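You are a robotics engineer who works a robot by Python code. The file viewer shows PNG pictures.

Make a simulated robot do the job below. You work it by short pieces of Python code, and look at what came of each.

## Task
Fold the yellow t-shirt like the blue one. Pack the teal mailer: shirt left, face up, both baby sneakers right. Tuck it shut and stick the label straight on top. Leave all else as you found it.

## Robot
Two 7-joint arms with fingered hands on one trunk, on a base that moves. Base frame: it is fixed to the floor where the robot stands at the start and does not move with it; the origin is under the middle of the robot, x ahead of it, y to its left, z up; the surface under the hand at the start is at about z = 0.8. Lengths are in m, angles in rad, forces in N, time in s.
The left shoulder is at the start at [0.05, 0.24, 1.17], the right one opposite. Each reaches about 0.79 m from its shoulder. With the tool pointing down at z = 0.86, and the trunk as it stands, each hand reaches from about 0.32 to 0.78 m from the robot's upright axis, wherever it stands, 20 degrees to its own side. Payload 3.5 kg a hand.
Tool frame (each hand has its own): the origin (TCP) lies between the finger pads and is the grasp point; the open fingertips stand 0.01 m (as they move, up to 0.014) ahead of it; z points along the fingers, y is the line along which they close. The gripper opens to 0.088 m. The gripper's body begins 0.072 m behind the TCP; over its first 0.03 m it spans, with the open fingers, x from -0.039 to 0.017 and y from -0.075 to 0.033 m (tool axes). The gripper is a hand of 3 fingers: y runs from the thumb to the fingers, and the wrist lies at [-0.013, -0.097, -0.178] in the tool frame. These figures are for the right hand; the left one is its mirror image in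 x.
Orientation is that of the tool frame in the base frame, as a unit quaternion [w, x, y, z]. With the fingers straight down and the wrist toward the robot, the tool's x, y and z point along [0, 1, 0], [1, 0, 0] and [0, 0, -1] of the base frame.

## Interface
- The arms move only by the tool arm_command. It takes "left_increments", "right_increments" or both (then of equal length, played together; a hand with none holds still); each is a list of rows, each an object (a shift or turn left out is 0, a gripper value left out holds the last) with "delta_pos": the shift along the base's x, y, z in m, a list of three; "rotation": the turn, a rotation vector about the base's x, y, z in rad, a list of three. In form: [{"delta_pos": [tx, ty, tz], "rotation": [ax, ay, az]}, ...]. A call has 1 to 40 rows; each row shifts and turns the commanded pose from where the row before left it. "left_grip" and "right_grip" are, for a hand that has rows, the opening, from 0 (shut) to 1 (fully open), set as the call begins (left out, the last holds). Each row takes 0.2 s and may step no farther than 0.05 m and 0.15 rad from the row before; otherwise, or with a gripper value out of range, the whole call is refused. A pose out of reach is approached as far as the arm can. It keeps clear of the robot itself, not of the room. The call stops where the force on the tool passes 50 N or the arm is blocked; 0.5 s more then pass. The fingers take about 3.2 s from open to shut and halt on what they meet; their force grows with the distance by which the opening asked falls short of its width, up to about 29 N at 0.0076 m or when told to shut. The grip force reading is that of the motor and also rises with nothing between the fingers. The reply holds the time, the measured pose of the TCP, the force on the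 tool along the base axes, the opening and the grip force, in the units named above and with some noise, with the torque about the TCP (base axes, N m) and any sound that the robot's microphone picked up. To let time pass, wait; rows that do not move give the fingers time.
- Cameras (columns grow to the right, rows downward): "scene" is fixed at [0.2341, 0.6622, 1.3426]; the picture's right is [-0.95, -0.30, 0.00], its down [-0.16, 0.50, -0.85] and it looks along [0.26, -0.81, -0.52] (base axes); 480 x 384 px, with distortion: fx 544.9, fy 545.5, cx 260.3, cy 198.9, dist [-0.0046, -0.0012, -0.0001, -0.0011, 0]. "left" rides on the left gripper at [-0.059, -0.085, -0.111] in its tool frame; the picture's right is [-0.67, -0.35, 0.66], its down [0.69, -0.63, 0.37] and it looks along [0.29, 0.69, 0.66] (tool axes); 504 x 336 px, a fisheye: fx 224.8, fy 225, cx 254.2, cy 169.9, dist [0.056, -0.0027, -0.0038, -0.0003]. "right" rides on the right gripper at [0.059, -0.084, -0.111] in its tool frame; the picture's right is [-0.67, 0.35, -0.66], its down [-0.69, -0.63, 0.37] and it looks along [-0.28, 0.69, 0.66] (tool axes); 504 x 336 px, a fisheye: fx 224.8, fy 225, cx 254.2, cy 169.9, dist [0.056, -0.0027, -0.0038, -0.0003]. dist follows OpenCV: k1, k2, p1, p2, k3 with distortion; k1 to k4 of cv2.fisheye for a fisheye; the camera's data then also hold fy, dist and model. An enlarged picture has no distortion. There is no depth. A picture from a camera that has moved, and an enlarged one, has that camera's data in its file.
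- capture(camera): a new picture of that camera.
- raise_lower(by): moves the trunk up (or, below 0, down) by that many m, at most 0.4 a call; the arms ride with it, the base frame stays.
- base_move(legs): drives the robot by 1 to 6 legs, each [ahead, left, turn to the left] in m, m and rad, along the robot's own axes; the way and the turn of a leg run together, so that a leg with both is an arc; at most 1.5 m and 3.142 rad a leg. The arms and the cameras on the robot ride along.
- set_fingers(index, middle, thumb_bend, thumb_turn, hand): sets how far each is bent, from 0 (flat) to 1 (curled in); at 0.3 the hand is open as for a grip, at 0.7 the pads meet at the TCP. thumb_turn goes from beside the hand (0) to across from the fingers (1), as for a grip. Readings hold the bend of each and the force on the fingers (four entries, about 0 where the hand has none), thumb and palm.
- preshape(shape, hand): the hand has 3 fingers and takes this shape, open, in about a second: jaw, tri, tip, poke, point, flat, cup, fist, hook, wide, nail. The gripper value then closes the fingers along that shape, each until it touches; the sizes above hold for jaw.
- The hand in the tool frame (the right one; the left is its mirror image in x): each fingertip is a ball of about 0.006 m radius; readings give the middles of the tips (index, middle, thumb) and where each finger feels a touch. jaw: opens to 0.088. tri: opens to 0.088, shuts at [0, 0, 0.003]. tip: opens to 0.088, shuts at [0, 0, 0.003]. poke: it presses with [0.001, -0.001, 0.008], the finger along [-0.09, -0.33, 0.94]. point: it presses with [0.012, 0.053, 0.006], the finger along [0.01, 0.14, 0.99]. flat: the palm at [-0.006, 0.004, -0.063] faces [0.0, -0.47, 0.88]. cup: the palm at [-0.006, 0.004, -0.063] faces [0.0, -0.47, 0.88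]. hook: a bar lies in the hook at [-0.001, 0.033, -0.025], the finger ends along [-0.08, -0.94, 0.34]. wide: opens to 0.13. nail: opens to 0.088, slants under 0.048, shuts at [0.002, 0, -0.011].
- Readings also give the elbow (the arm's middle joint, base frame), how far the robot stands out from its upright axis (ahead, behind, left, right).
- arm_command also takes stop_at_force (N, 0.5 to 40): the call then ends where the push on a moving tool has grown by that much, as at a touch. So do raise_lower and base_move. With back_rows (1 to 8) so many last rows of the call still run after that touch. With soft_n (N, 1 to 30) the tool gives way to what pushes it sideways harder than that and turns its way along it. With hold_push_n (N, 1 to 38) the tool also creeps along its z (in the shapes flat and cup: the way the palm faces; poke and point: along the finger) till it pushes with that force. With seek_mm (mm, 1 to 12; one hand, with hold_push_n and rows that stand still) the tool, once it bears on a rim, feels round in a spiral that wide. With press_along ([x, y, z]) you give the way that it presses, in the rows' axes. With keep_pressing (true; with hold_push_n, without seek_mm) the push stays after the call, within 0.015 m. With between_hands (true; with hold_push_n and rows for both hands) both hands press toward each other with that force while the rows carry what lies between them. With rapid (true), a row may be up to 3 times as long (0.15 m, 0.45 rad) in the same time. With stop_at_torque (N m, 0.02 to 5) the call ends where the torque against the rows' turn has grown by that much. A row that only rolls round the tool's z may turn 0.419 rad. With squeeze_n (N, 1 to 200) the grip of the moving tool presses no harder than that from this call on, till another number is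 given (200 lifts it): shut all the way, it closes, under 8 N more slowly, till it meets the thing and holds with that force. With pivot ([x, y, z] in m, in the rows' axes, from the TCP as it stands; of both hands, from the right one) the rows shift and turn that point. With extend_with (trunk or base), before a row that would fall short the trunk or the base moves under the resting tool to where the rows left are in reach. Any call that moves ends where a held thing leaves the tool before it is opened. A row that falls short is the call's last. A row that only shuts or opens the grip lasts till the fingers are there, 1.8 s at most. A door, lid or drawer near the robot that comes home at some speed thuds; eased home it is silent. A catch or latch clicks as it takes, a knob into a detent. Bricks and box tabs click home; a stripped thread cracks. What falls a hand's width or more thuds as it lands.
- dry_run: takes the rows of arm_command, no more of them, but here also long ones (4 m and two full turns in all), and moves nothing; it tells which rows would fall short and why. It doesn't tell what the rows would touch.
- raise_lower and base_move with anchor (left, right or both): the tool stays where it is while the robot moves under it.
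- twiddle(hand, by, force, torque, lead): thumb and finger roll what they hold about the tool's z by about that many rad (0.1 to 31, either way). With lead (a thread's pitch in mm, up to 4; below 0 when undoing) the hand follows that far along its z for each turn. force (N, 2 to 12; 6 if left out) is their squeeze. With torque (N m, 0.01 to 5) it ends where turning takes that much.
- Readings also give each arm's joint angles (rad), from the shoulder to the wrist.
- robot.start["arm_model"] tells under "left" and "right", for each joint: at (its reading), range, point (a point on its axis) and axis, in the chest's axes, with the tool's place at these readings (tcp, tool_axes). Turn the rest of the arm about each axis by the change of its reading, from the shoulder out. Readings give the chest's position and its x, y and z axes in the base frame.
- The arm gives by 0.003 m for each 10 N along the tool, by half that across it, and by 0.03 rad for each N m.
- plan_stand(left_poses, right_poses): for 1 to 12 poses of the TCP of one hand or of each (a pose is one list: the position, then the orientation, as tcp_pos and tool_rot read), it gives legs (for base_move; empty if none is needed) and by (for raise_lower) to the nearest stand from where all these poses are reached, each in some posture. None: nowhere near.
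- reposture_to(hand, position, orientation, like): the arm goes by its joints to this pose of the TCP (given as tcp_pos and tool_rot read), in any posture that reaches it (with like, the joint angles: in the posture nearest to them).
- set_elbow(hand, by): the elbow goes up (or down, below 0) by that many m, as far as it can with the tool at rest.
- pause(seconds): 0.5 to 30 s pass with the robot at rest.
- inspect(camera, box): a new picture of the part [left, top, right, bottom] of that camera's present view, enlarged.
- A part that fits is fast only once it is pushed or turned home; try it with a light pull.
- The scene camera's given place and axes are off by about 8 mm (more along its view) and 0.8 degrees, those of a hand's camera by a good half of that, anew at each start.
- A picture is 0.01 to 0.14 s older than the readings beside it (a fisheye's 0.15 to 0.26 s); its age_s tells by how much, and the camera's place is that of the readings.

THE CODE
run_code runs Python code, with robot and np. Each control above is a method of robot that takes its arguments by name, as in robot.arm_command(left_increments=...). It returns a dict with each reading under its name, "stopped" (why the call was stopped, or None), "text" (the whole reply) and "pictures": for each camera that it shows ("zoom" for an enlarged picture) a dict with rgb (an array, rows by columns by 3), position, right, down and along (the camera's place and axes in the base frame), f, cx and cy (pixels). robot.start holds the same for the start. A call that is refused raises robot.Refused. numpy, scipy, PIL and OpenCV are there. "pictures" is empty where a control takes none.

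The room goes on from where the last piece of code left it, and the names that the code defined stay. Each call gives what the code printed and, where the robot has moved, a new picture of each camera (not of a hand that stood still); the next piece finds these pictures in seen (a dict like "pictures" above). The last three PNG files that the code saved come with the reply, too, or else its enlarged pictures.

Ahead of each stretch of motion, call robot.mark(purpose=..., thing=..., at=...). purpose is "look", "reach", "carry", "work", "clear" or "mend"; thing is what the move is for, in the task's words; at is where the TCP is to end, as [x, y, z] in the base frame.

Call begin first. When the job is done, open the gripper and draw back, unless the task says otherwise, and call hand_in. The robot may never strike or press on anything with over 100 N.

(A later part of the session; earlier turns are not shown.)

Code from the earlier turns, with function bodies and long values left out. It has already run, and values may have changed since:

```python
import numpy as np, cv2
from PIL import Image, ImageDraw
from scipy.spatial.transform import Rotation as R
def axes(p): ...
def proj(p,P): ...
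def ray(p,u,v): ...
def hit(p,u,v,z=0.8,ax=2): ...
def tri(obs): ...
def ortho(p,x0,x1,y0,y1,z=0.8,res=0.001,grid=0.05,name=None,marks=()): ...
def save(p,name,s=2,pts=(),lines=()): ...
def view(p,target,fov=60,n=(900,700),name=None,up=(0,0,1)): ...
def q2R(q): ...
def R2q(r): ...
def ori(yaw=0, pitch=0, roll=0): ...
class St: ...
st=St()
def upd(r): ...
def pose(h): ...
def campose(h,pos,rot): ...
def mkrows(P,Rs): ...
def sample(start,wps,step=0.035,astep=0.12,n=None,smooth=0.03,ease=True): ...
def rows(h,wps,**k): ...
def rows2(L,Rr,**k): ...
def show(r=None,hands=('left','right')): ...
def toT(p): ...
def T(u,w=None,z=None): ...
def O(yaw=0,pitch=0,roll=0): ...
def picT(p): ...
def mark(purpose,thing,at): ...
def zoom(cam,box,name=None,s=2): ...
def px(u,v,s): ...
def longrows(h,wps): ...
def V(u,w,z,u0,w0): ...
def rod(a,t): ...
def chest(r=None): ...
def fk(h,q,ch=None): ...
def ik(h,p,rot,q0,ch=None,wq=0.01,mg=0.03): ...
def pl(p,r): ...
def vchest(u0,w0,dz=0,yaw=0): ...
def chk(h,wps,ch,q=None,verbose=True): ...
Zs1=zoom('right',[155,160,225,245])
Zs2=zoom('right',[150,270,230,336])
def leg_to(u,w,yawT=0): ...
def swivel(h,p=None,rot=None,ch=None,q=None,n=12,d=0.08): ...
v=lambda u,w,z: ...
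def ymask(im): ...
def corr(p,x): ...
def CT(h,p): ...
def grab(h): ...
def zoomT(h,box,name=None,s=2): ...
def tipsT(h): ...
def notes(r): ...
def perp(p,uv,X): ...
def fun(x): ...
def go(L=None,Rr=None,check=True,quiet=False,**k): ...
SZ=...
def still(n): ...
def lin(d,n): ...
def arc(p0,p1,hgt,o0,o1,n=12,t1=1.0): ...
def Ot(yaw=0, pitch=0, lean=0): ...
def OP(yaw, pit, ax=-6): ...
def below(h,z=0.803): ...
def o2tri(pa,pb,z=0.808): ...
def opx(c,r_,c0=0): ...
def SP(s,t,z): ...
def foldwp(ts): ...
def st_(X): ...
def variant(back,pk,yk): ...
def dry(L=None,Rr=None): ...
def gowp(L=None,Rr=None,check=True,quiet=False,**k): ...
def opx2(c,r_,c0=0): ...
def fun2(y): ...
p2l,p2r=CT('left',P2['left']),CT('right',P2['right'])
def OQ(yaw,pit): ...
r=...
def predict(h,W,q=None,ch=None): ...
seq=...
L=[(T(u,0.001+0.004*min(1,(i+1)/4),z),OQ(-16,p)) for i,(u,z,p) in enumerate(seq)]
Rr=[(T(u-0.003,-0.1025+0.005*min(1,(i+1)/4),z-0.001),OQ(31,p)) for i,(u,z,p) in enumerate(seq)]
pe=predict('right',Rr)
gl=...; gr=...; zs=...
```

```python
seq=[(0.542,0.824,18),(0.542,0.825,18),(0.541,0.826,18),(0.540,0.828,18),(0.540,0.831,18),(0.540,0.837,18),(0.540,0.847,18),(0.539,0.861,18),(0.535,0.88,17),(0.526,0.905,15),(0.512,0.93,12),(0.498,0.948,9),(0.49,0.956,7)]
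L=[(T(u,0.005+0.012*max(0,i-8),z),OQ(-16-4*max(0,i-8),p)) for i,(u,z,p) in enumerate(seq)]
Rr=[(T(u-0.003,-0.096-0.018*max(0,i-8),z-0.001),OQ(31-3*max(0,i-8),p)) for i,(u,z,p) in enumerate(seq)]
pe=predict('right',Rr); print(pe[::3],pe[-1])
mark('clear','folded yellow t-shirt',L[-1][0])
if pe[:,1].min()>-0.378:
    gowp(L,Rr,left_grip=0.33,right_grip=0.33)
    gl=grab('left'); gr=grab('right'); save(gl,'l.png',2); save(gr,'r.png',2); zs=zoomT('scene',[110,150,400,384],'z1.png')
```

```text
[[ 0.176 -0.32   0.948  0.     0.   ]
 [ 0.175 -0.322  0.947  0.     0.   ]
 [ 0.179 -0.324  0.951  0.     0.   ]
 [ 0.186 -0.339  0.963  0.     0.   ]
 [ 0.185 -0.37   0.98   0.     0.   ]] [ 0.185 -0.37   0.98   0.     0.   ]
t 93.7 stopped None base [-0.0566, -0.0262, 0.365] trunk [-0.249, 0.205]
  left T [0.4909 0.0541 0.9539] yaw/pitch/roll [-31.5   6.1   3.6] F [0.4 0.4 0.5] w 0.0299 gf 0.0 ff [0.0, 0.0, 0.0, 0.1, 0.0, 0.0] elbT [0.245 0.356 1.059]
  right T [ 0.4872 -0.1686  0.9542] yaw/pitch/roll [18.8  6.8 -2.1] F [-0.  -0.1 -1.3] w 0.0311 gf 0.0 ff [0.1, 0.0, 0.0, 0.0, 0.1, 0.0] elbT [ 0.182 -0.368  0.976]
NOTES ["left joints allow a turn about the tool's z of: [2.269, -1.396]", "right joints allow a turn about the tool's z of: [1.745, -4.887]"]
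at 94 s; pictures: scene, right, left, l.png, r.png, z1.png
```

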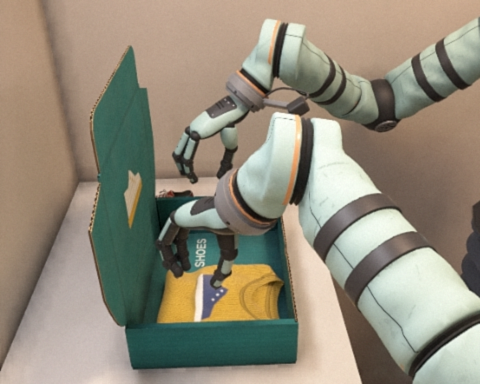

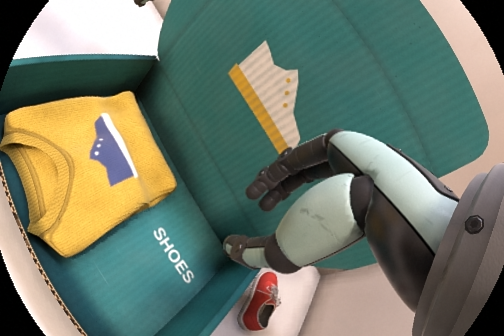

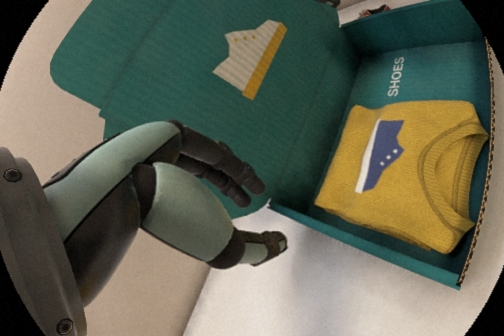

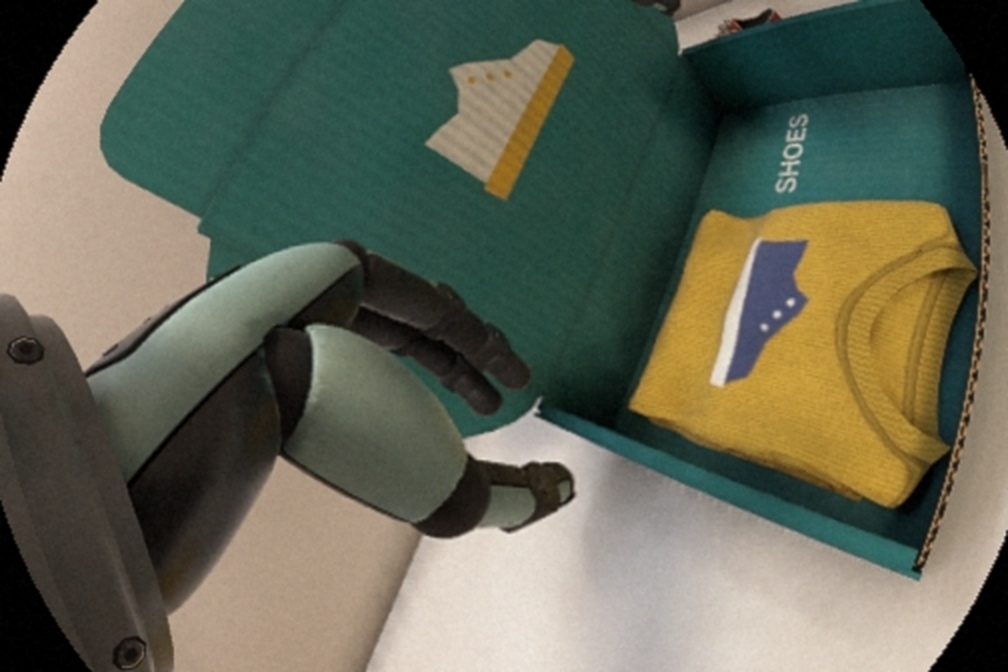

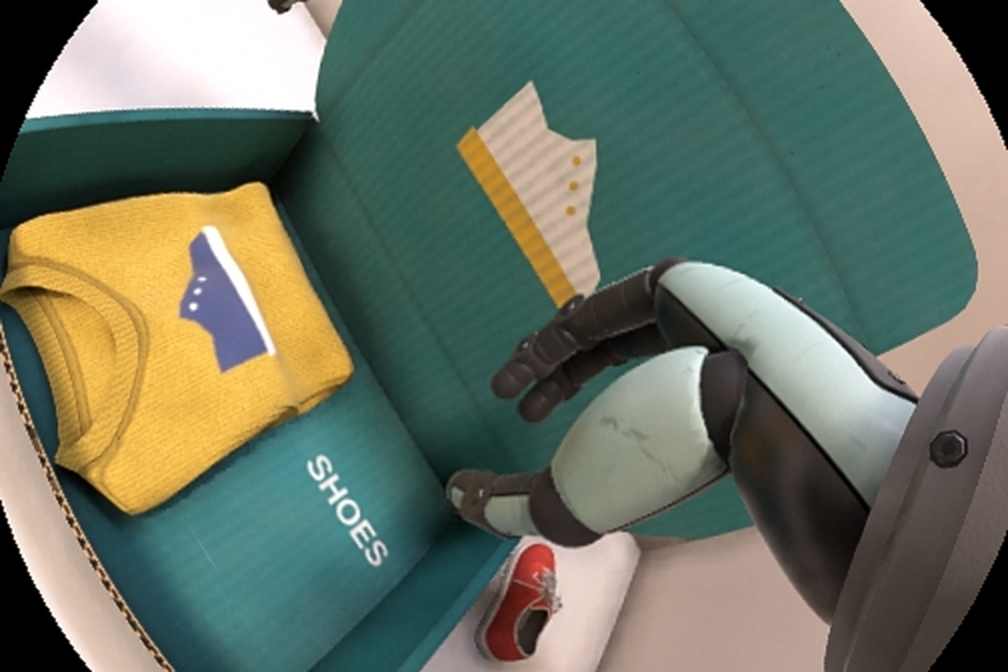

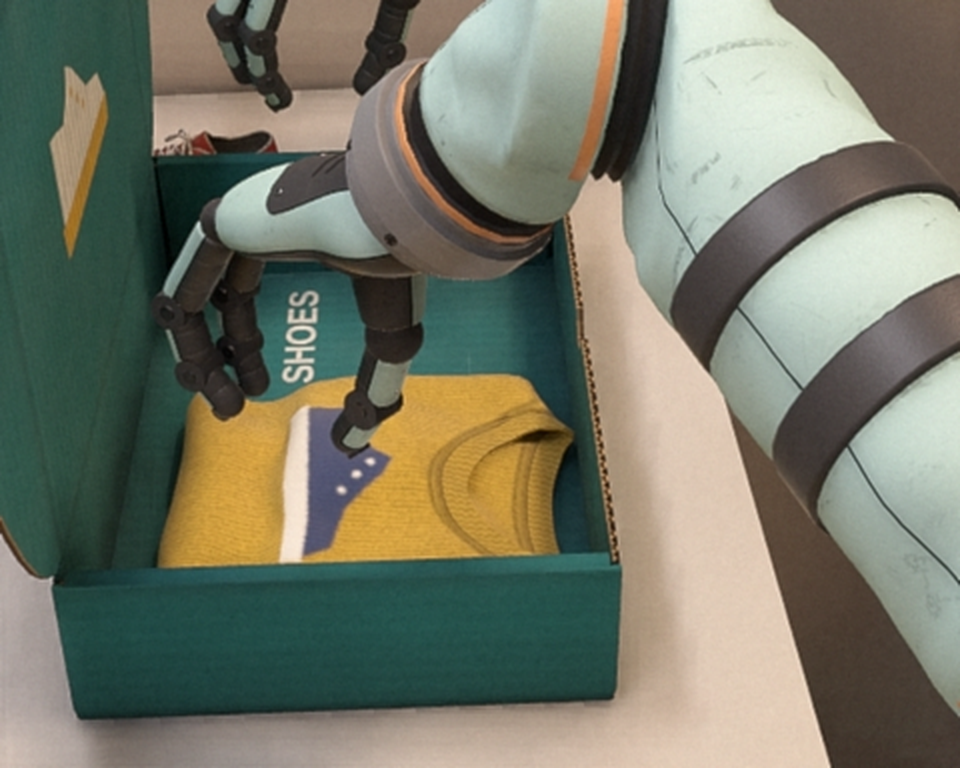

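```python
for n,pa,pb in [('dot',(791,302),(194,307)),('heel',(807,241),(220,373)),('soleR',(757,238),(273,353)),('soleL',(711,385),(210,227)),('collarR',(977,270),(57,460)),('collarL',(951,449),(1,297)),('shR',(943,206),(133,514)),('shL',(897,505),(12,228)),('spL',(630,405),(263,184)),('spR',(708,211),(353,372))]:
    X,e=tri([(gl,*px(*pa,2)),(gr,*px(*pb,2))]); print(n,np.round(X,4),np.round(e,4))
zA=zoomT('right',[225,255,300,336]); zs1=CT('right',Zs1); zs2=CT('right',Zs2); szs=CT('scene',SZ['shoes'])
ims=[ortho(p,0.50,0.66,-0.38,-0.22,z=0.808,res=0.0004,grid=0.02) for p in (zA,zs1,szs)]
ims2=[ortho(p,0.32,0.48,-0.44,-0.28,z=0.808,res=0.0004,grid=0.02) for p in (p2r,zs2,szs)]
Image.fromarray(np.vstack([np.hstack(ims),np.hstack(ims2)])).save('o1.png')
save(zA,'z1.png',2); save(zs1,'z2.png',2)
```

```text
dot [ 0.4707 -0.0508  0.8351] [0.0002 0.0002]
heel [ 0.4685 -0.0874  0.835 ] [0.0011 0.0011]
soleR [ 0.4997 -0.0889  0.8356] [0.0006 0.0006]
soleL [ 0.5057 -0.0012  0.8259] [0.0012 0.0012]
collarR [ 0.3806 -0.0873  0.816 ] [0.0004 0.0004]
collarL [ 0.3813 -0.0012  0.8106] [0.0007 0.0007]
shR [ 0.4001 -0.1241  0.8167] [0.0005 0.0005]
shL [0.3964 0.0296 0.82  ] [0.0008 0.0008]
spL [0.5531 0.0227 0.8285] [0.0004 0.0004]
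spR [ 0.5464 -0.1169  0.8267] [0.0005 0.0005]
at 94 s; pictures: o1.png, z1.png, z2.png
```

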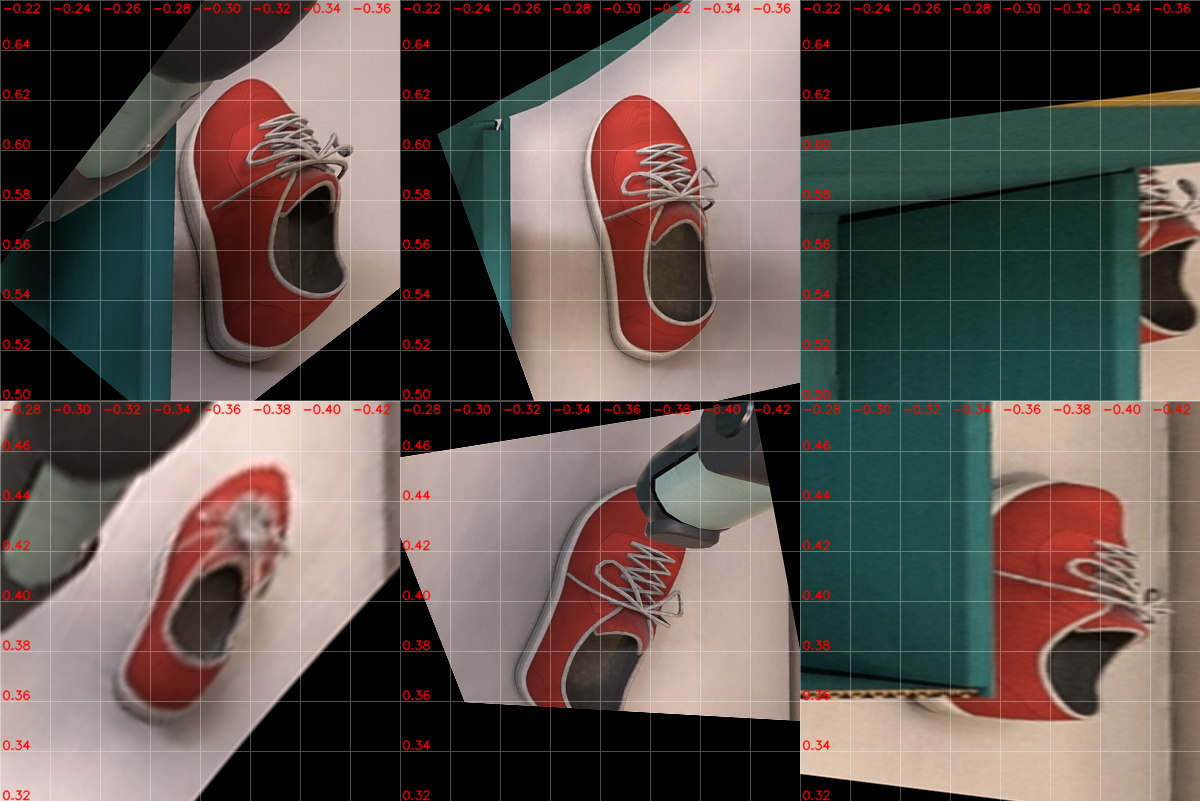

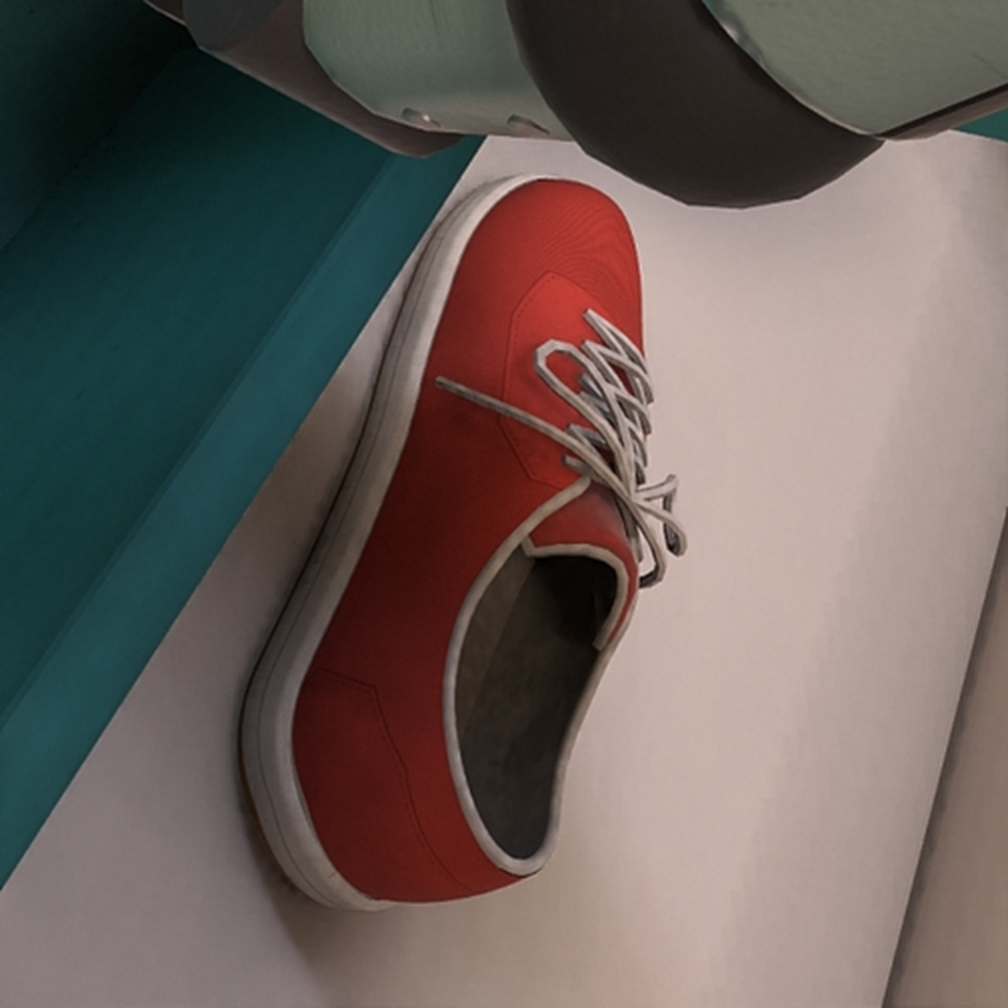

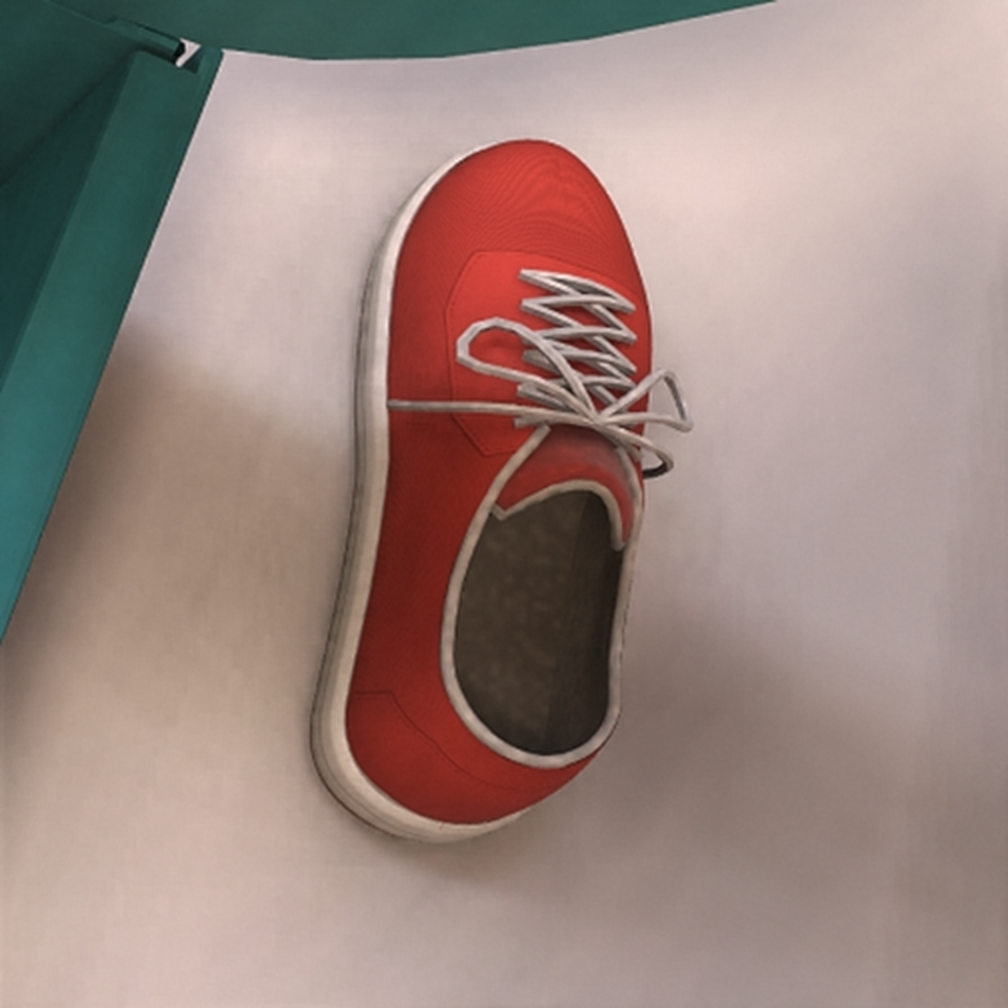

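```python
swivel('right',n=8)
q=np.array(st.r['right_joint angles'])
WB=[(T(0.45,-0.26,0.945),O(0,3)),(T(0.41,-0.35,0.91),O(-17,0)),(T(0.40,-0.361,0.86),O(-20)),(T(0.40,-0.361,0.80),O(-20)),(T(0.40,-0.35,0.90),O(-18)),(T(0.47,-0.21,0.91),O(-2)),(T(0.48,-0.196,0.805),O(-2)),(T(0.48,-0.196,0.91),O(-2)),(T(0.49,-0.33,0.91),Ot(5,0,-8)),(T(0.568,-0.33,0.88),Ot(5,0,-8)),(T(0.568,-0.316,0.80),Ot(5,0,-8))]
print(dry(None,WB))
for q0 in ([0.55,0.15,-0.15,2.0,1.2,-2.3,0.8],[0.55,0.3,-0.3,2.0,1.2,-2.2,0.8]):
    qq=ik('right',*pose('right'),np.array(q0))[0]; print(np.round(qq,2),np.round(toT(fk('right',qq)[2][3]),3)); print(predict('right',WB,qq))
```

```text
-1 [ 0.68  0.36 -0.16  1.88  1.01 -1.89  0.75] elb [ 0.176 -0.321  0.946] err 0.000
-1 [ 0.67  0.16 -0.    1.88  0.91 -1.99  0.61] elb [ 0.17  -0.269  0.93 ] err 0.000
-1 [ 0.68 -0.03  0.15  1.88  0.79 -2.04  0.44] elb [ 0.165 -0.218  0.927] err 0.000
-1 [ 0.68 -0.03  0.15  1.88  0.79 -2.04  0.44] elb [ 0.165 -0.218  0.927] err 0.000
1 [ 0.8   0.72 -0.49  1.89  1.12 -1.62  0.99] elb [ 0.193 -0.404  1.013] err 0.000
1 [ 0.9   0.87 -0.68  1.89  1.14 -1.47  1.08] elb [ 0.201 -0.429  1.055] err 0.000
1 [ 1.04  0.99 -0.89  1.9   1.15 -1.32  1.16] elb [ 0.208 -0.443  1.098] err 0.000
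1 [ 1.19  1.07 -1.11  1.91  1.14 -1.19  1.24] elb [ 0.215 -0.448  1.138] err 0.000
every row is in reach
[ 0.67  0.25 -0.07  1.88  0.96 -1.95  0.68] [ 0.173 -0.293  0.936]
[[ 0.141 -0.305  0.917  0.     0.   ]
 [ 0.096 -0.327  0.9    0.     0.   ]
 [ 0.058 -0.337  0.891  0.     0.   ]
 [ 0.032 -0.342  0.887  0.     0.   ]
 [ 0.083 -0.324  0.894  0.     0.   ]
 [ 0.149 -0.274  0.916  0.     0.   ]
 [ 0.121 -0.291  0.903  0.     0.   ]
 [ 0.157 -0.262  0.92   0.     0.   ]
 [ 0.154 -0.338  0.936  0.     0.   ]
 [ 0.202 -0.334  0.975  0.     0.   ]
 [ 0.19  -0.323  0.959  0.     0.   ]]
[ 0.68  0.35 -0.15  1.88  1.   -1.9   0.75] [ 0.176 -0.319  0.946]
[[ 0.14  -0.34   0.927  0.     0.   ]
 [ 0.089 -0.361  0.91   0.     0.   ]
 [ 0.053 -0.367  0.901  0.     0.   ]
 [ 0.031 -0.369  0.897  0.     0.   ]
 [ 0.076 -0.364  0.907  0.     0.   ]
 [ 0.153 -0.307  0.925  0.     0.   ]
 [ 0.127 -0.316  0.912  0.     0.   ]
 [ 0.162 -0.297  0.929  0.     0.   ]
 [ 0.147 -0.366  0.943  0.     0.   ]
 [ 0.199 -0.35   0.98   0.     0.   ]
 [ 0.189 -0.336  0.963  0.     0.   ]]
at 94 s; pictures: scene
```

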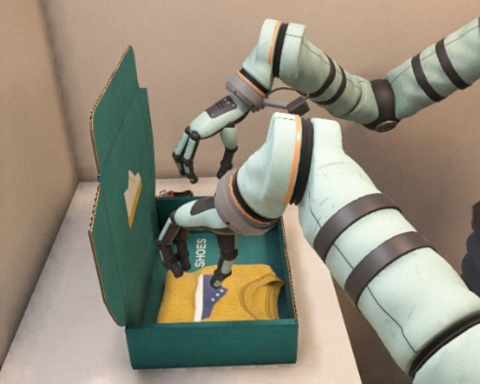

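```python
mark('reach','near baby sneaker',T(0.40,-0.361,0.80))
r=upd(robot.set_elbow(hand='right',by=-0.044)); show(hands=('right',))
go(None,[(T(0.45,-0.26,0.945),O(2,3)),(T(0.415,-0.335,0.915),O(-14,0))],right_grip=1.0)
if toT(st.r['right_elbow'])[1]>-0.36:
    r=upd(robot.preshape(shape='wide',hand='right')); show(hands=('right',)); print(r['right_fingertips'],r['right_bend'])
gr=zoomT('right',[120,170,290,336],'z1.png'); ortho(gr,0.32,0.48,-0.44,-0.28,z=0.808,res=0.0002,grid=0.02,name='o1.png');
```

```text
t 94.7 stopped None base [-0.0566, -0.0262, 0.365] trunk [-0.249, 0.205]
  right T [ 0.4874 -0.1684  0.9537] yaw/pitch/roll [18.6  6.6 -2.2] F [-0.6 -0.4  0.7] w 0.0311 gf 0.0 ff [0.1, 0.1, 0.0, 0.0, 0.0, 0.0] elbT [ 0.17  -0.287  0.935]
t 96.4 stopped None base [-0.0566, -0.0262, 0.365] trunk [-0.249, 0.205]
  left T [0.4908 0.0539 0.954 ] yaw/pitch/roll [-31.5   6.1   3.6] F [-0.4  1.1  0.3] w 0.0299 gf 0.0 ff [0.1, 0.0, 0.1, 0.1, 0.0, 0.0] elbT [0.245 0.356 1.059]
  right T [ 0.4142 -0.3356  0.9152] yaw/pitch/roll [-13.8   0.1   0.2] F [0.4 0.7 0.9] w 0.0814 gf 0.1 ff [0.1, 0.0, 0.0, 0.0, 0.0, 0.0] elbT [ 0.1   -0.325  0.903]
NOTES ["right joints allow a turn about the tool's z of: [2.618, -2.793]"]
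t 97.4 stopped None base [-0.0566, -0.0262, 0.365] trunk [-0.249, 0.205]
  right T [ 0.4145 -0.3352  0.9154] yaw/pitch/roll [-13.7   0.2  -0. ] F [0.3 1.  0.7] w 0.1201 gf 0.0 ff [0.0, 0.0, 0.0, 0.0, 0.0, 0.1] elbT [ 0.1   -0.325  0.903]
[[0.0045, 0.0701, -0.0077], [-0.009, 0.0705, -0.0099], [-0.0004, -0.0703, -0.0118]] [0.11, 0.16, 0.0, 1.0]
at 97 s; pictures: scene, right, z1.png, o1.png
```

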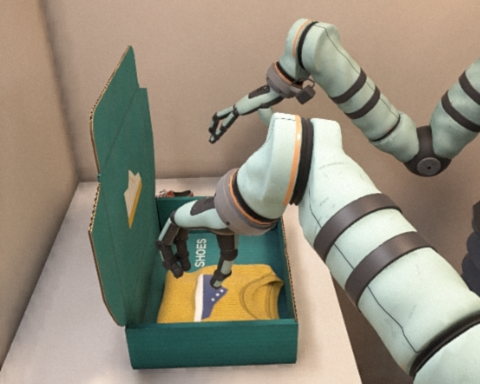

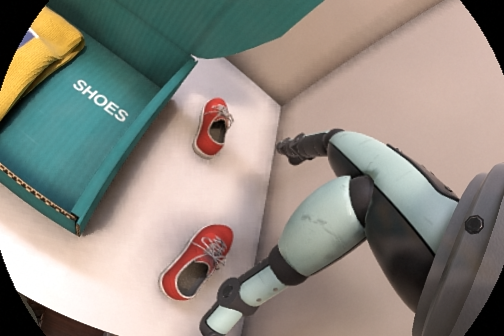

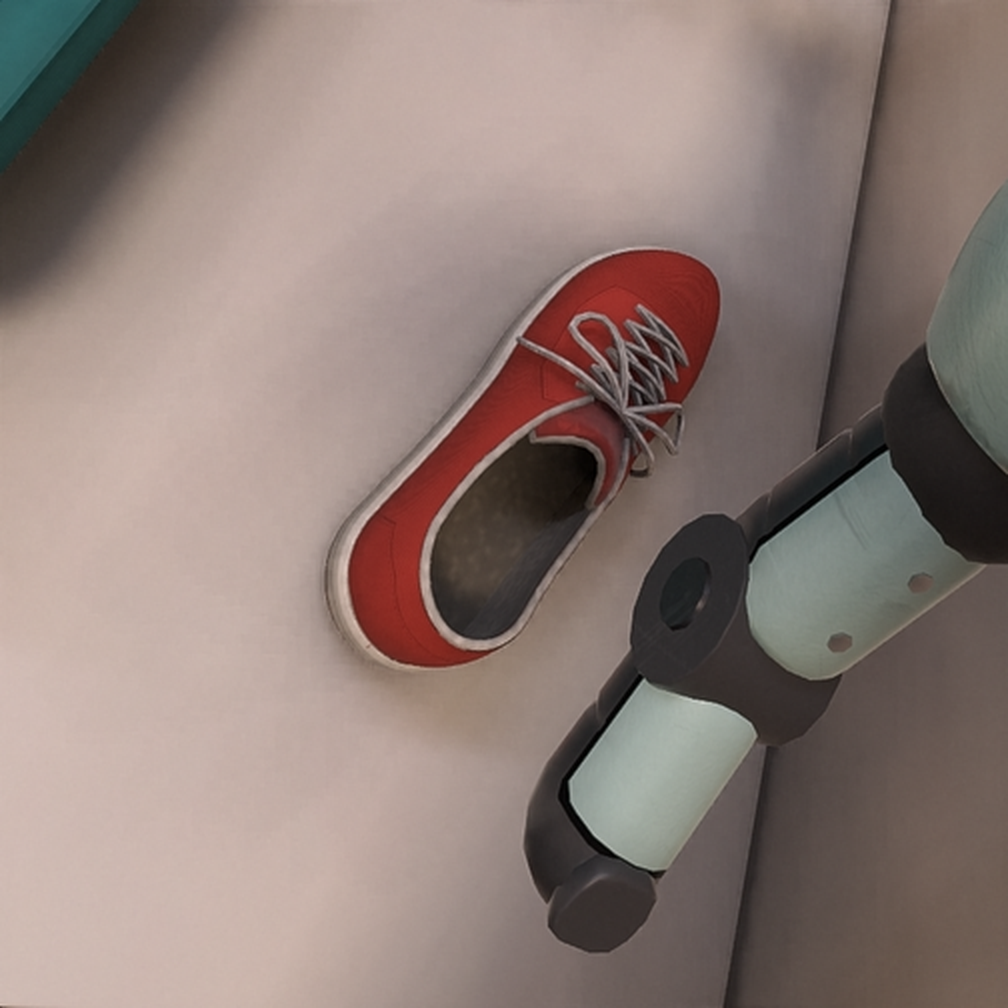

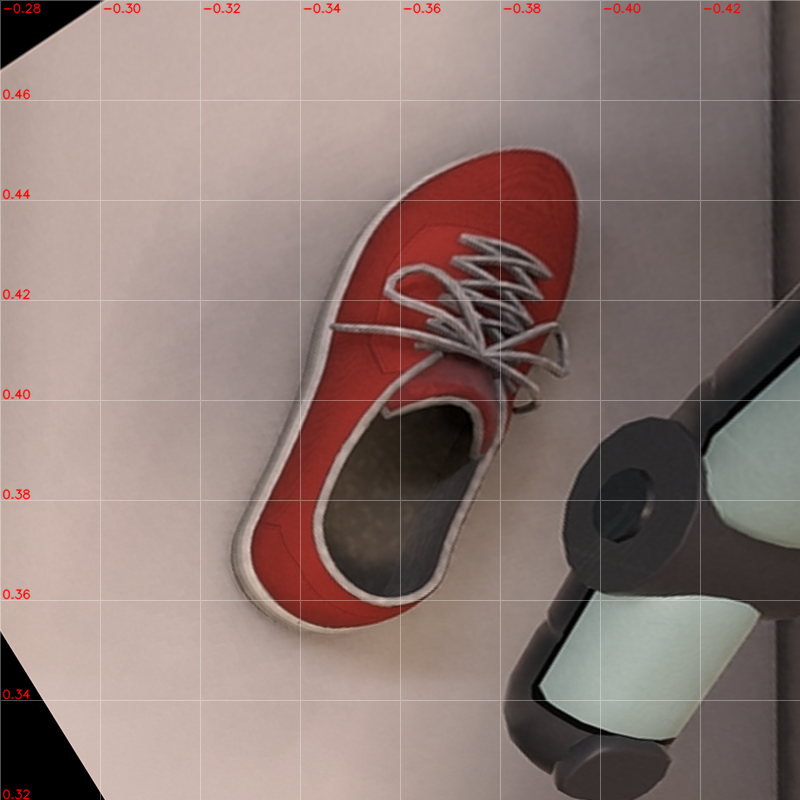

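```python
gB=np.array([0.4005,-0.3612])
go(None,[(T(0.402,-0.358,0.875),O(-25)),(T(*gB,0.85),O(-26)),(T(*gB,0.818),O(-26))],right_grip=0.92,smooth=0.015)
print(st.r['right_fingertips'],tipsT('right'))
gr=zoomT('right',[130,90,360,336]); save(gr,'z1.png',2,pts=below('right',0.808))
ortho(gr,0.32,0.48,-0.44,-0.28,z=0.808,res=0.0002,grid=0.02,name='o1.png',marks=tipsT('right'));
```

```text
t 99.1 stopped None base [-0.0566, -0.0262, 0.365] trunk [-0.249, 0.205]
  left T [0.4908 0.054  0.954 ] yaw/pitch/roll [-31.5   6.1   3.6] F [-0.6  1.1  0.4] w 0.0299 gf 0.1 ff [0.1, 0.1, 0.0, 0.0, 0.1, 0.0] elbT [0.245 0.356 1.059]
  right T [ 0.4007 -0.3617  0.8181] yaw/pitch/roll [-26.3  -0.2   0.1] F [-1.2  0.   0.8] w 0.1212 gf 0.0 ff [0.0, 0.0, 0.1, 0.0, 0.0, 0.1] elbT [ 0.041 -0.334  0.887]
NOTES ["right joints allow a turn about the tool's z of: [2.269, -5.061]"]
[[0.0053, 0.0648, -0.0087], [-0.0087, 0.0661, -0.0071], [0.0002, -0.0661, -0.0093]] [[ 0.46116778 -0.38566907  0.82652758]
 [ 0.45613228 -0.39879389  0.82490496]
 [ 0.34153082 -0.33231328  0.82768453]]
at 99 s; pictures: scene, right, z1.png, o1.png
```

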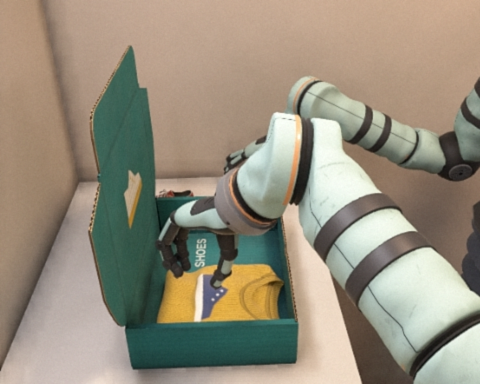

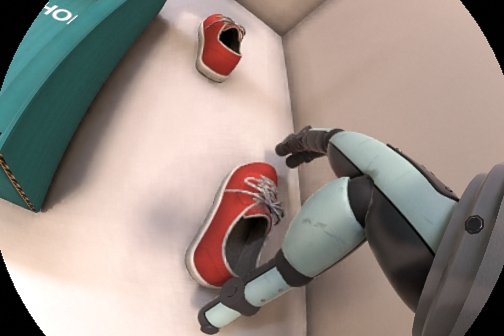

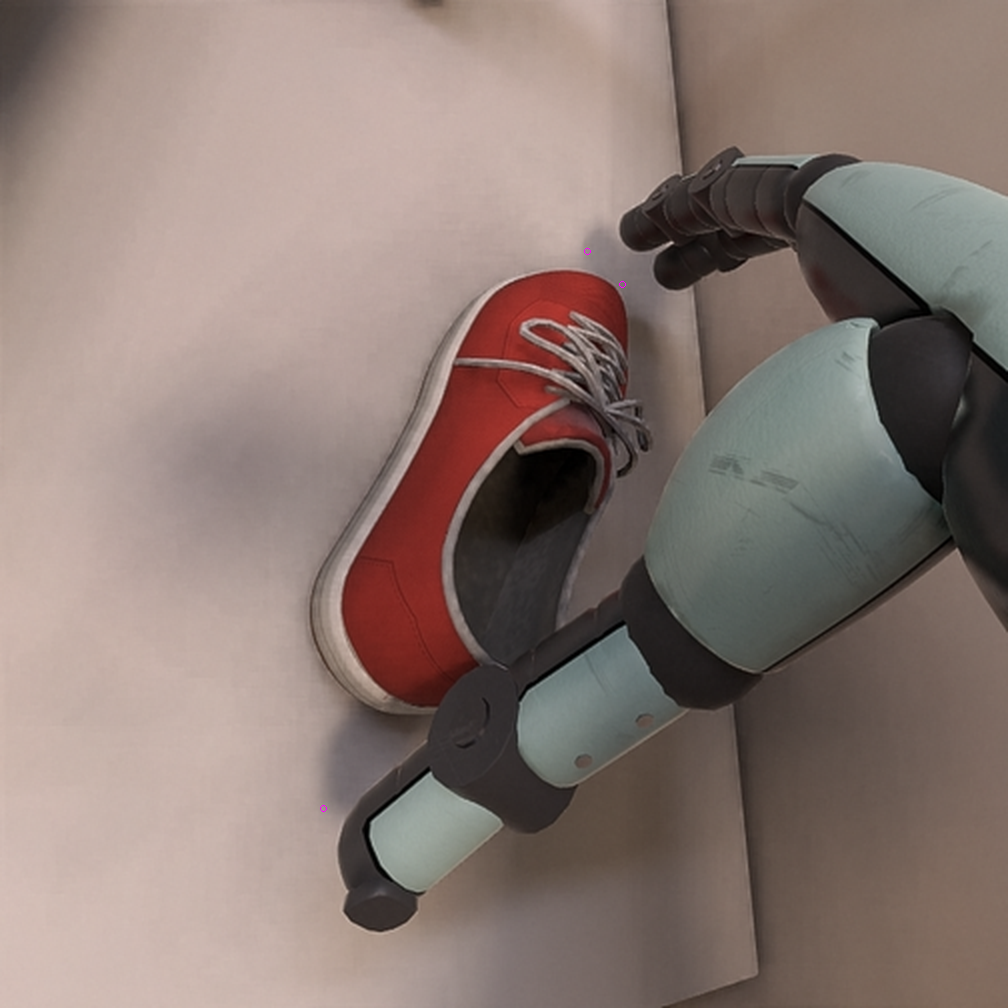

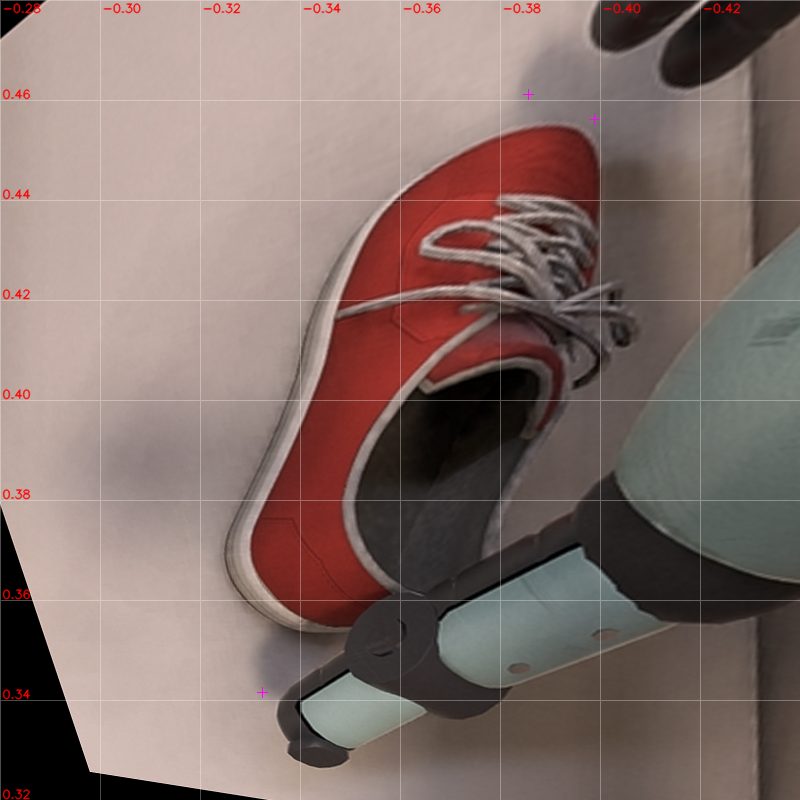

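```python
go(None,[(T(0.4003,-0.3608,0.804),O(-26))],n=3,quiet=True)
r=upd(robot.arm_command(right_increments=still(7),right_grip=0.55,squeeze_n=8)); show(hands=('right',)); notes(r); print(r['right_fingertips'],tipsT('right'))
gr=zoomT('right',[130,90,360,336],'z1.png')
```

```text
t 102.8 stopped stopped in row 7 (right hand): the held thing left the tool; the commanded pose is now the measured one base [-0.0566, -0.0262, 0.365] trunk [-0.249, 0.205]
  right T [ 0.401  -0.3611  0.8098] yaw/pitch/roll [-25.8   0.9  -0.2] F [-1.1 -0.3  5.4] w 0.0742 gf 8.0 ff [2.2, 0.1, 0.0, 0.0, 3.2, 0.1] elbT [ 0.035 -0.337  0.887]
NOTES ["right joints allow a turn about the tool's z of: [2.269, -5.061]", 'stopped in row 7 (right hand): the held thing left the tool; the commanded pose is now the measured one']
[[0.0051, 0.0358, 0.0047], [-0.009, 0.0413, 0.0033], [-0.0003, -0.0404, 0.0032]] [[ 0.43553975 -0.37212364  0.80564503]
 [ 0.43434099 -0.38719749  0.80718191]
 [ 0.36456486 -0.34383386  0.80596646]]
at 103 s; pictures: scene, right, z1.png
```

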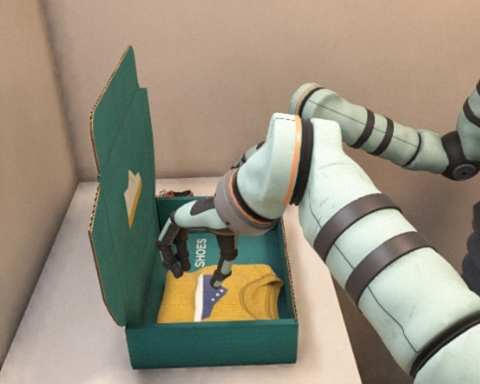

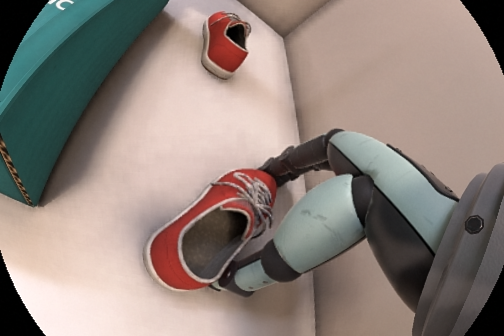

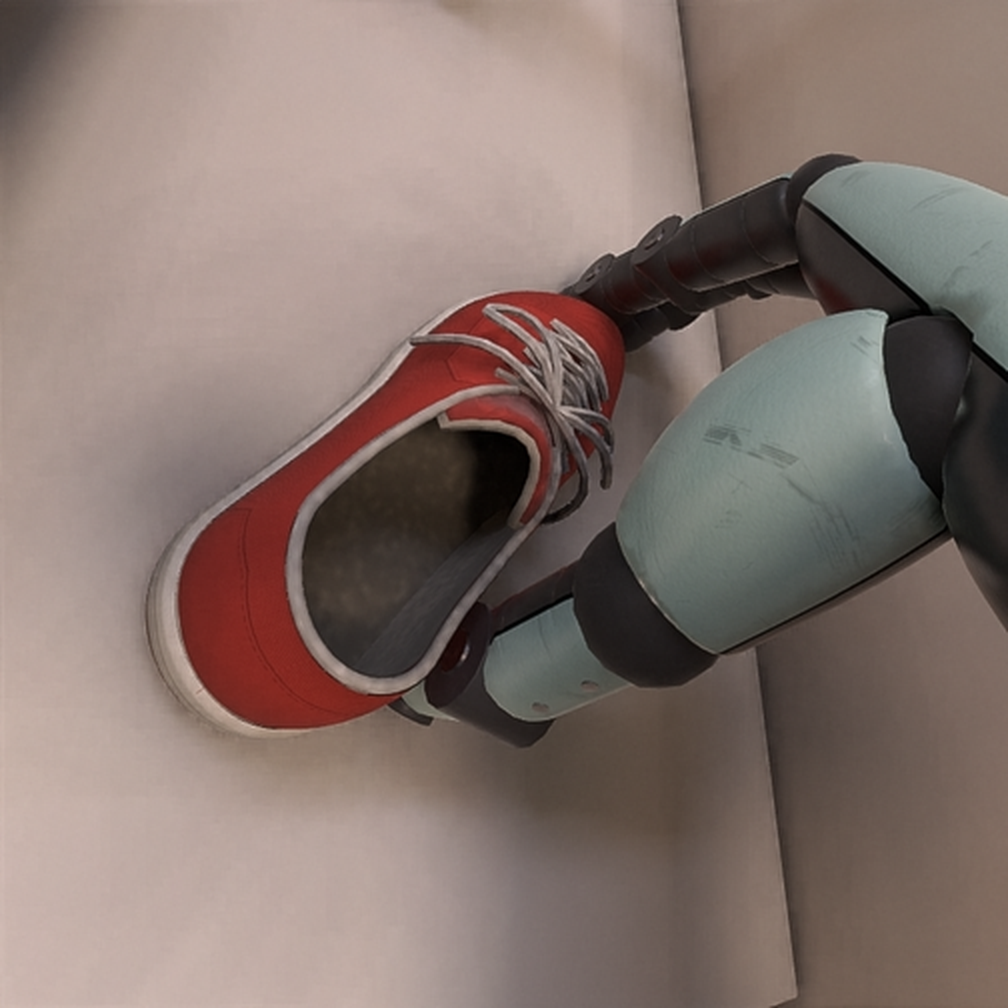

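```python
ortho(gr,0.32,0.48,-0.43,-0.27,z=0.808,res=0.0002,grid=0.02,name='o1.png',marks=tipsT('right'));
def clear(h,p,o,q0=None,ch=None):
    q,e,a=ik(h,T(p),o,np.array(st.r[h+'_joint angles']) if q0 is None else q0,ch); P=toT(fk(h,q,ch)[2])
    return q,'err %.3f %.2f q %s elbow %s fore %s wrist %s'%(e,a,np.round(q,2),np.round(P[3],3),np.round(P[4],3),np.round(P[5],3))
for pit in (0,-10,-20):
    for ln in (0,15,30):
        print('B',pit,ln,clear('right',(0.395,-0.345,0.82),Ot(42,pit,ln))[1])
for pit in (-10,-20,-30):
    for ln in (15,30):
        print('A',pit,ln,clear('right',(0.555,-0.317,0.82),Ot(96,pit,ln))[1])
for pit in (0,-15):
    for ln in (0,15,30):
        print('box',pit,ln,clear('right',(0.44,-0.195,0.823),Ot(89,pit,ln))[1])
```

```text
B 0 0 err 0.000 0.00 q [ 0.28  0.46  0.26  1.72  1.47 -1.82 -0.18] elbow [ 0.06  -0.381  0.911] fore [ 0.153 -0.402  0.922] wrist [ 0.331 -0.419  0.998]
B 0 15 err 0.000 0.00 q [ 0.16  0.55  0.1   1.89  1.2  -1.51 -0.25] elbow [ 0.025 -0.405  0.916] fore [ 0.12  -0.408  0.926] wrist [ 0.3   -0.385  0.995]
B 0 30 err 0.000 0.00 q [ 0.09  0.79 -0.16  2.01  0.83 -1.14 -0.1 ] elbow [ 0.004 -0.455  0.952] fore [ 0.098 -0.434  0.948] wrist [ 0.271 -0.352  0.98 ]
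B -10 0 err 0.000 0.00 q [ 0.35  0.5   0.16  1.69  1.44 -1.97 -0.01] elbow [ 0.083 -0.387  0.922] fore [ 0.177 -0.4    0.935] wrist [ 0.356 -0.398  1.012]
B -10 15 err 0.000 0.00 q [ 0.25  0.58  0.03  1.86  1.19 -1.72 -0.09] elbow [ 0.053 -0.406  0.923] fore [ 0.148 -0.402  0.936] wrist [ 0.324 -0.363  1.009]
B -10 30 err 0.000 0.00 q [ 0.18  0.72 -0.17  1.99  0.89 -1.45 -0.07] elbow [ 0.031 -0.438  0.942] fore [ 0.124 -0.415  0.945] wrist [ 0.293 -0.332  0.995]
B -20 0 err 0.000 0.00 q [ 0.44  0.51  0.08  1.64  1.44 -2.15  0.15] elbow [ 0.108 -0.384  0.931] fore [ 0.203 -0.39   0.944] wrist [ 0.381 -0.375  1.02 ]
B -20 15 err 0.000 0.00 q [ 0.35  0.56 -0.03  1.81  1.2  -1.95  0.04] elbow [ 0.082 -0.397  0.928] fore [ 0.177 -0.388  0.942] wrist [ 0.349 -0.341  1.018]
B -20 30 err 0.000 0.00 q [ 0.28  0.66 -0.2   1.94  0.94 -1.72 -0.01] elbow [ 0.06  -0.422  0.936] fore [ 0.152 -0.396  0.944] wrist [ 0.316 -0.311  1.004]
A -10 15 err 0.000 0.00 q [ 1.03  0.4   0.3   0.61  1.22 -1.86 -1.42] elbow [ 0.25  -0.318  1.034] fore [ 0.338 -0.342  1.006] wrist [ 0.528 -0.385  1.009]
A -10 30 err 0.000 0.00 q [ 0.8   0.38  0.26  0.97  1.34 -1.75 -1.54] elbow [ 0.204 -0.331  0.978] fore [ 0.296 -0.355  0.964] wrist [ 0.484 -0.392  0.995]
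A -20 15 err 0.000 0.00 q [ 0.97  0.38  0.14  0.78  1.18 -1.85 -1.31] elbow [ 0.239 -0.315  1.016] fore [ 0.332 -0.332  0.998] wrist [ 0.524 -0.351  1.018]
A -20 30 err 0.000 0.00 q [ 0.77  0.41  0.09  1.09  1.25 -1.68 -1.46] elbow [ 0.196 -0.338  0.973] fore [ 0.291 -0.352  0.965] wrist [ 0.481 -0.361  1.004]
A -30 15 err 0.000 0.00 q [ 0.94  0.39 -0.01  0.88  1.1  -1.83 -1.21] elbow [ 0.234 -0.315  1.007] fore [ 0.328 -0.322  0.993] wrist [ 0.521 -0.317  1.02 ]
A -30 30 err 0.000 0.00 q [ 0.75  0.46 -0.08  1.16  1.15 -1.63 -1.37] elbow [ 0.193 -0.346  0.973] fore [ 0.289 -0.349  0.967] wrist [ 0.478 -0.329  1.007]
box 0 0 err 0.000 0.00 q [ 0.67  0.23  0.12  1.34  1.67 -2.27 -0.52] elbow [ 0.171 -0.293  0.936] fore [ 0.267 -0.296  0.938] wrist [ 0.451 -0.292  1.001]
box 0 15 err 0.000 0.00 q [ 0.51  0.26  0.06  1.57  1.52 -1.98 -0.76] elbow [ 0.131 -0.31   0.913] fore [ 0.226 -0.308  0.923] wrist [ 0.404 -0.291  0.998]
box 0 30 err 0.000 0.00 q [ 0.37  0.32 -0.02  1.74  1.38 -1.62 -1.01] elbow [ 0.089 -0.331  0.9  ] fore [ 0.184 -0.323  0.909] wrist [ 0.36  -0.29   0.983]
box -15 0 err 0.000 0.00 q [ 0.7   0.24 -0.04  1.39  1.53 -2.32 -0.37] elbow [ 0.179 -0.291  0.942] fore [ 0.274 -0.28   0.949] wrist [ 0.452 -0.243  1.02 ]
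box -15 15 err 0.000 0.00 q [ 0.56  0.33 -0.14  1.62  1.38 -2.01 -0.6 ] elbow [ 0.145 -0.32   0.924] fore [ 0.238 -0.301  0.938] wrist [ 0.405 -0.243  1.017]
box -15 30 err 0.000 0.00 q [ 0.44  0.45 -0.25  1.79  1.21 -1.64 -0.8 ] elbow [ 0.11  -0.358  0.919] fore [ 0.201 -0.329  0.931] wrist [ 0.361 -0.246  1.003]
at 103 s; pictures: o1.png
```

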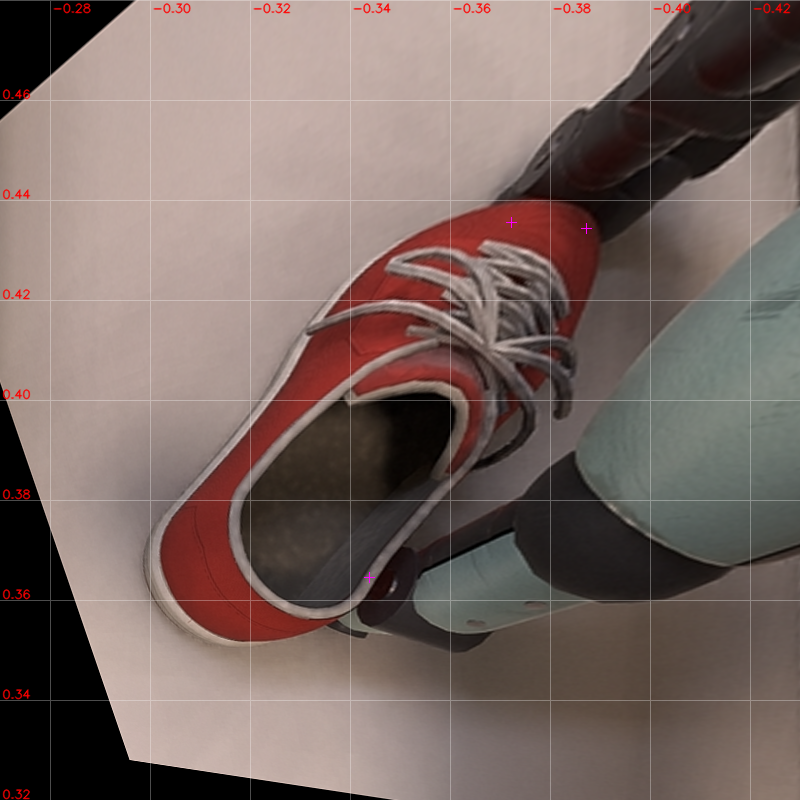

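```python
mark('mend','near baby sneaker: grip it across its sides',T(0.39,-0.338,0.821))
W=[((0.401,-0.3615,0.811),(-26,0,0)),((0.402,-0.363,0.812),(-26,0,0)),((0.403,-0.364,0.814),(-26,0,0)),((0.403,-0.365,0.82),(-26,0,0)),((0.403,-0.365,0.835),(-26,0,0)),((0.402,-0.362,0.855),(-25,0,0)),((0.40,-0.355,0.868),(-18,-1,1)),((0.397,-0.347,0.875),(4,-5,4)),((0.393,-0.341,0.877),(26,-9,7)),((0.39,-0.337,0.875),(46,-13,10))]
W=[(T(p),Ot(*o)) for p,o in W]
print(predict('right',W)[-4:])
```

```text
[[ 0.065 -0.338  0.894  0.     0.   ]
 [ 0.074 -0.364  0.907  0.     0.   ]
 [ 0.083 -0.383  0.92   0.     0.   ]
 [ 0.09  -0.393  0.929  0.     0.   ]]
at 103 s; pictures: none, as the robot has not moved
```

```python
def swv(h,p,rot,q,ds,ch=None):
    out=[]; q=ik(h,p,rot,q,ch)[0]
    for d in ds:
        qq=q.copy(); n=int(abs(d)/0.05)+1
        for i in range(n):
            J=np.zeros((6,7)); a,B,_=fk(h,qq,ch)
            for j in range(7):
                e=qq.copy(); e[j]+=1e-4; a2,B2,_=fk(h,e,ch); J[:3,j]=(a2-a)/1e-4; J[3:,j]=R.from_matrix(B2@B.T).as_rotvec()/1e-4
            nv=np.linalg.svd(J)[2][-1]; nv=nv*np.sign(nv[1])
            qq,e,a=ik(h,p,rot,qq+nv*d/n,ch)
        out.append(qq); print('%.2f'%d,np.round(qq,2),'elb',np.round(toT(fk(h,qq,ch)[2][3]),3),'err %.3f'%e)
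    return out
qs=swv('right',*W[6],np.array(st.r['right_joint angles']),[0,-0.15,-0.3,-0.45,-0.6])
for q in qs[1:4]: print(predict('right',W[7:]+[(T(0.39,-0.337,0.821),Ot(47,-13,10))],q)[:,:3].tolist())
swv('right',*W[-1],qs[0],[0,-0.15,-0.3,-0.45,-0.6]);
```

```text
0.00 [ 0.29  0.33  0.18  2.03  0.79 -2.    0.95] elb [ 0.065 -0.341  0.895] err 0.000
-0.15 [ 0.31  0.24  0.24  2.03  0.74 -2.02  0.87] elb [ 0.069 -0.317  0.889] err 0.000
-0.30 [ 0.33  0.15  0.31  2.03  0.68 -2.02  0.78] elb [ 0.074 -0.293  0.886] err 0.000
-0.45 [ 0.36  0.07  0.37  2.03  0.63 -2.02  0.69] elb [ 0.08  -0.27   0.885] err 0.000
-0.60 [ 0.39 -0.    0.43  2.03  0.57 -2.01  0.6 ] elb [ 0.087 -0.248  0.886] err 0.000
[[0.079, -0.343, 0.9], [0.087, -0.364, 0.912], [0.094, -0.376, 0.92], [0.074, -0.362, 0.906]]
[[0.085, -0.318, 0.894], [0.093, -0.339, 0.904], [0.099, -0.354, 0.912], [0.077, -0.343, 0.9]]
[[0.092, -0.292, 0.892], [0.101, -0.312, 0.899], [0.105, -0.329, 0.906], [0.082, -0.322, 0.895]]
0.00 [ 0.38  0.51  0.15  1.9   1.47 -2.18  0.1 ] elb [ 0.091 -0.388  0.926] err 0.000
-0.15 [ 0.39  0.42  0.21  1.9   1.45 -2.28  0.09] elb [ 0.096 -0.365  0.916] err 0.000
-0.30 [ 0.42  0.33  0.28  1.91  1.43 -2.37  0.07] elb [ 0.102 -0.341  0.909] err 0.000
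-0.45 [ 0.44  0.25  0.35  1.91  1.4  -2.46  0.04] elb [ 0.109 -0.317  0.904] err 0.000
-0.60 [ 0.48  0.16  0.43  1.91  1.36 -2.54  0.01] elb [ 0.116 -0.293  0.902] err 0.000
at 103 s; pictures: none, as the robot has not moved
```

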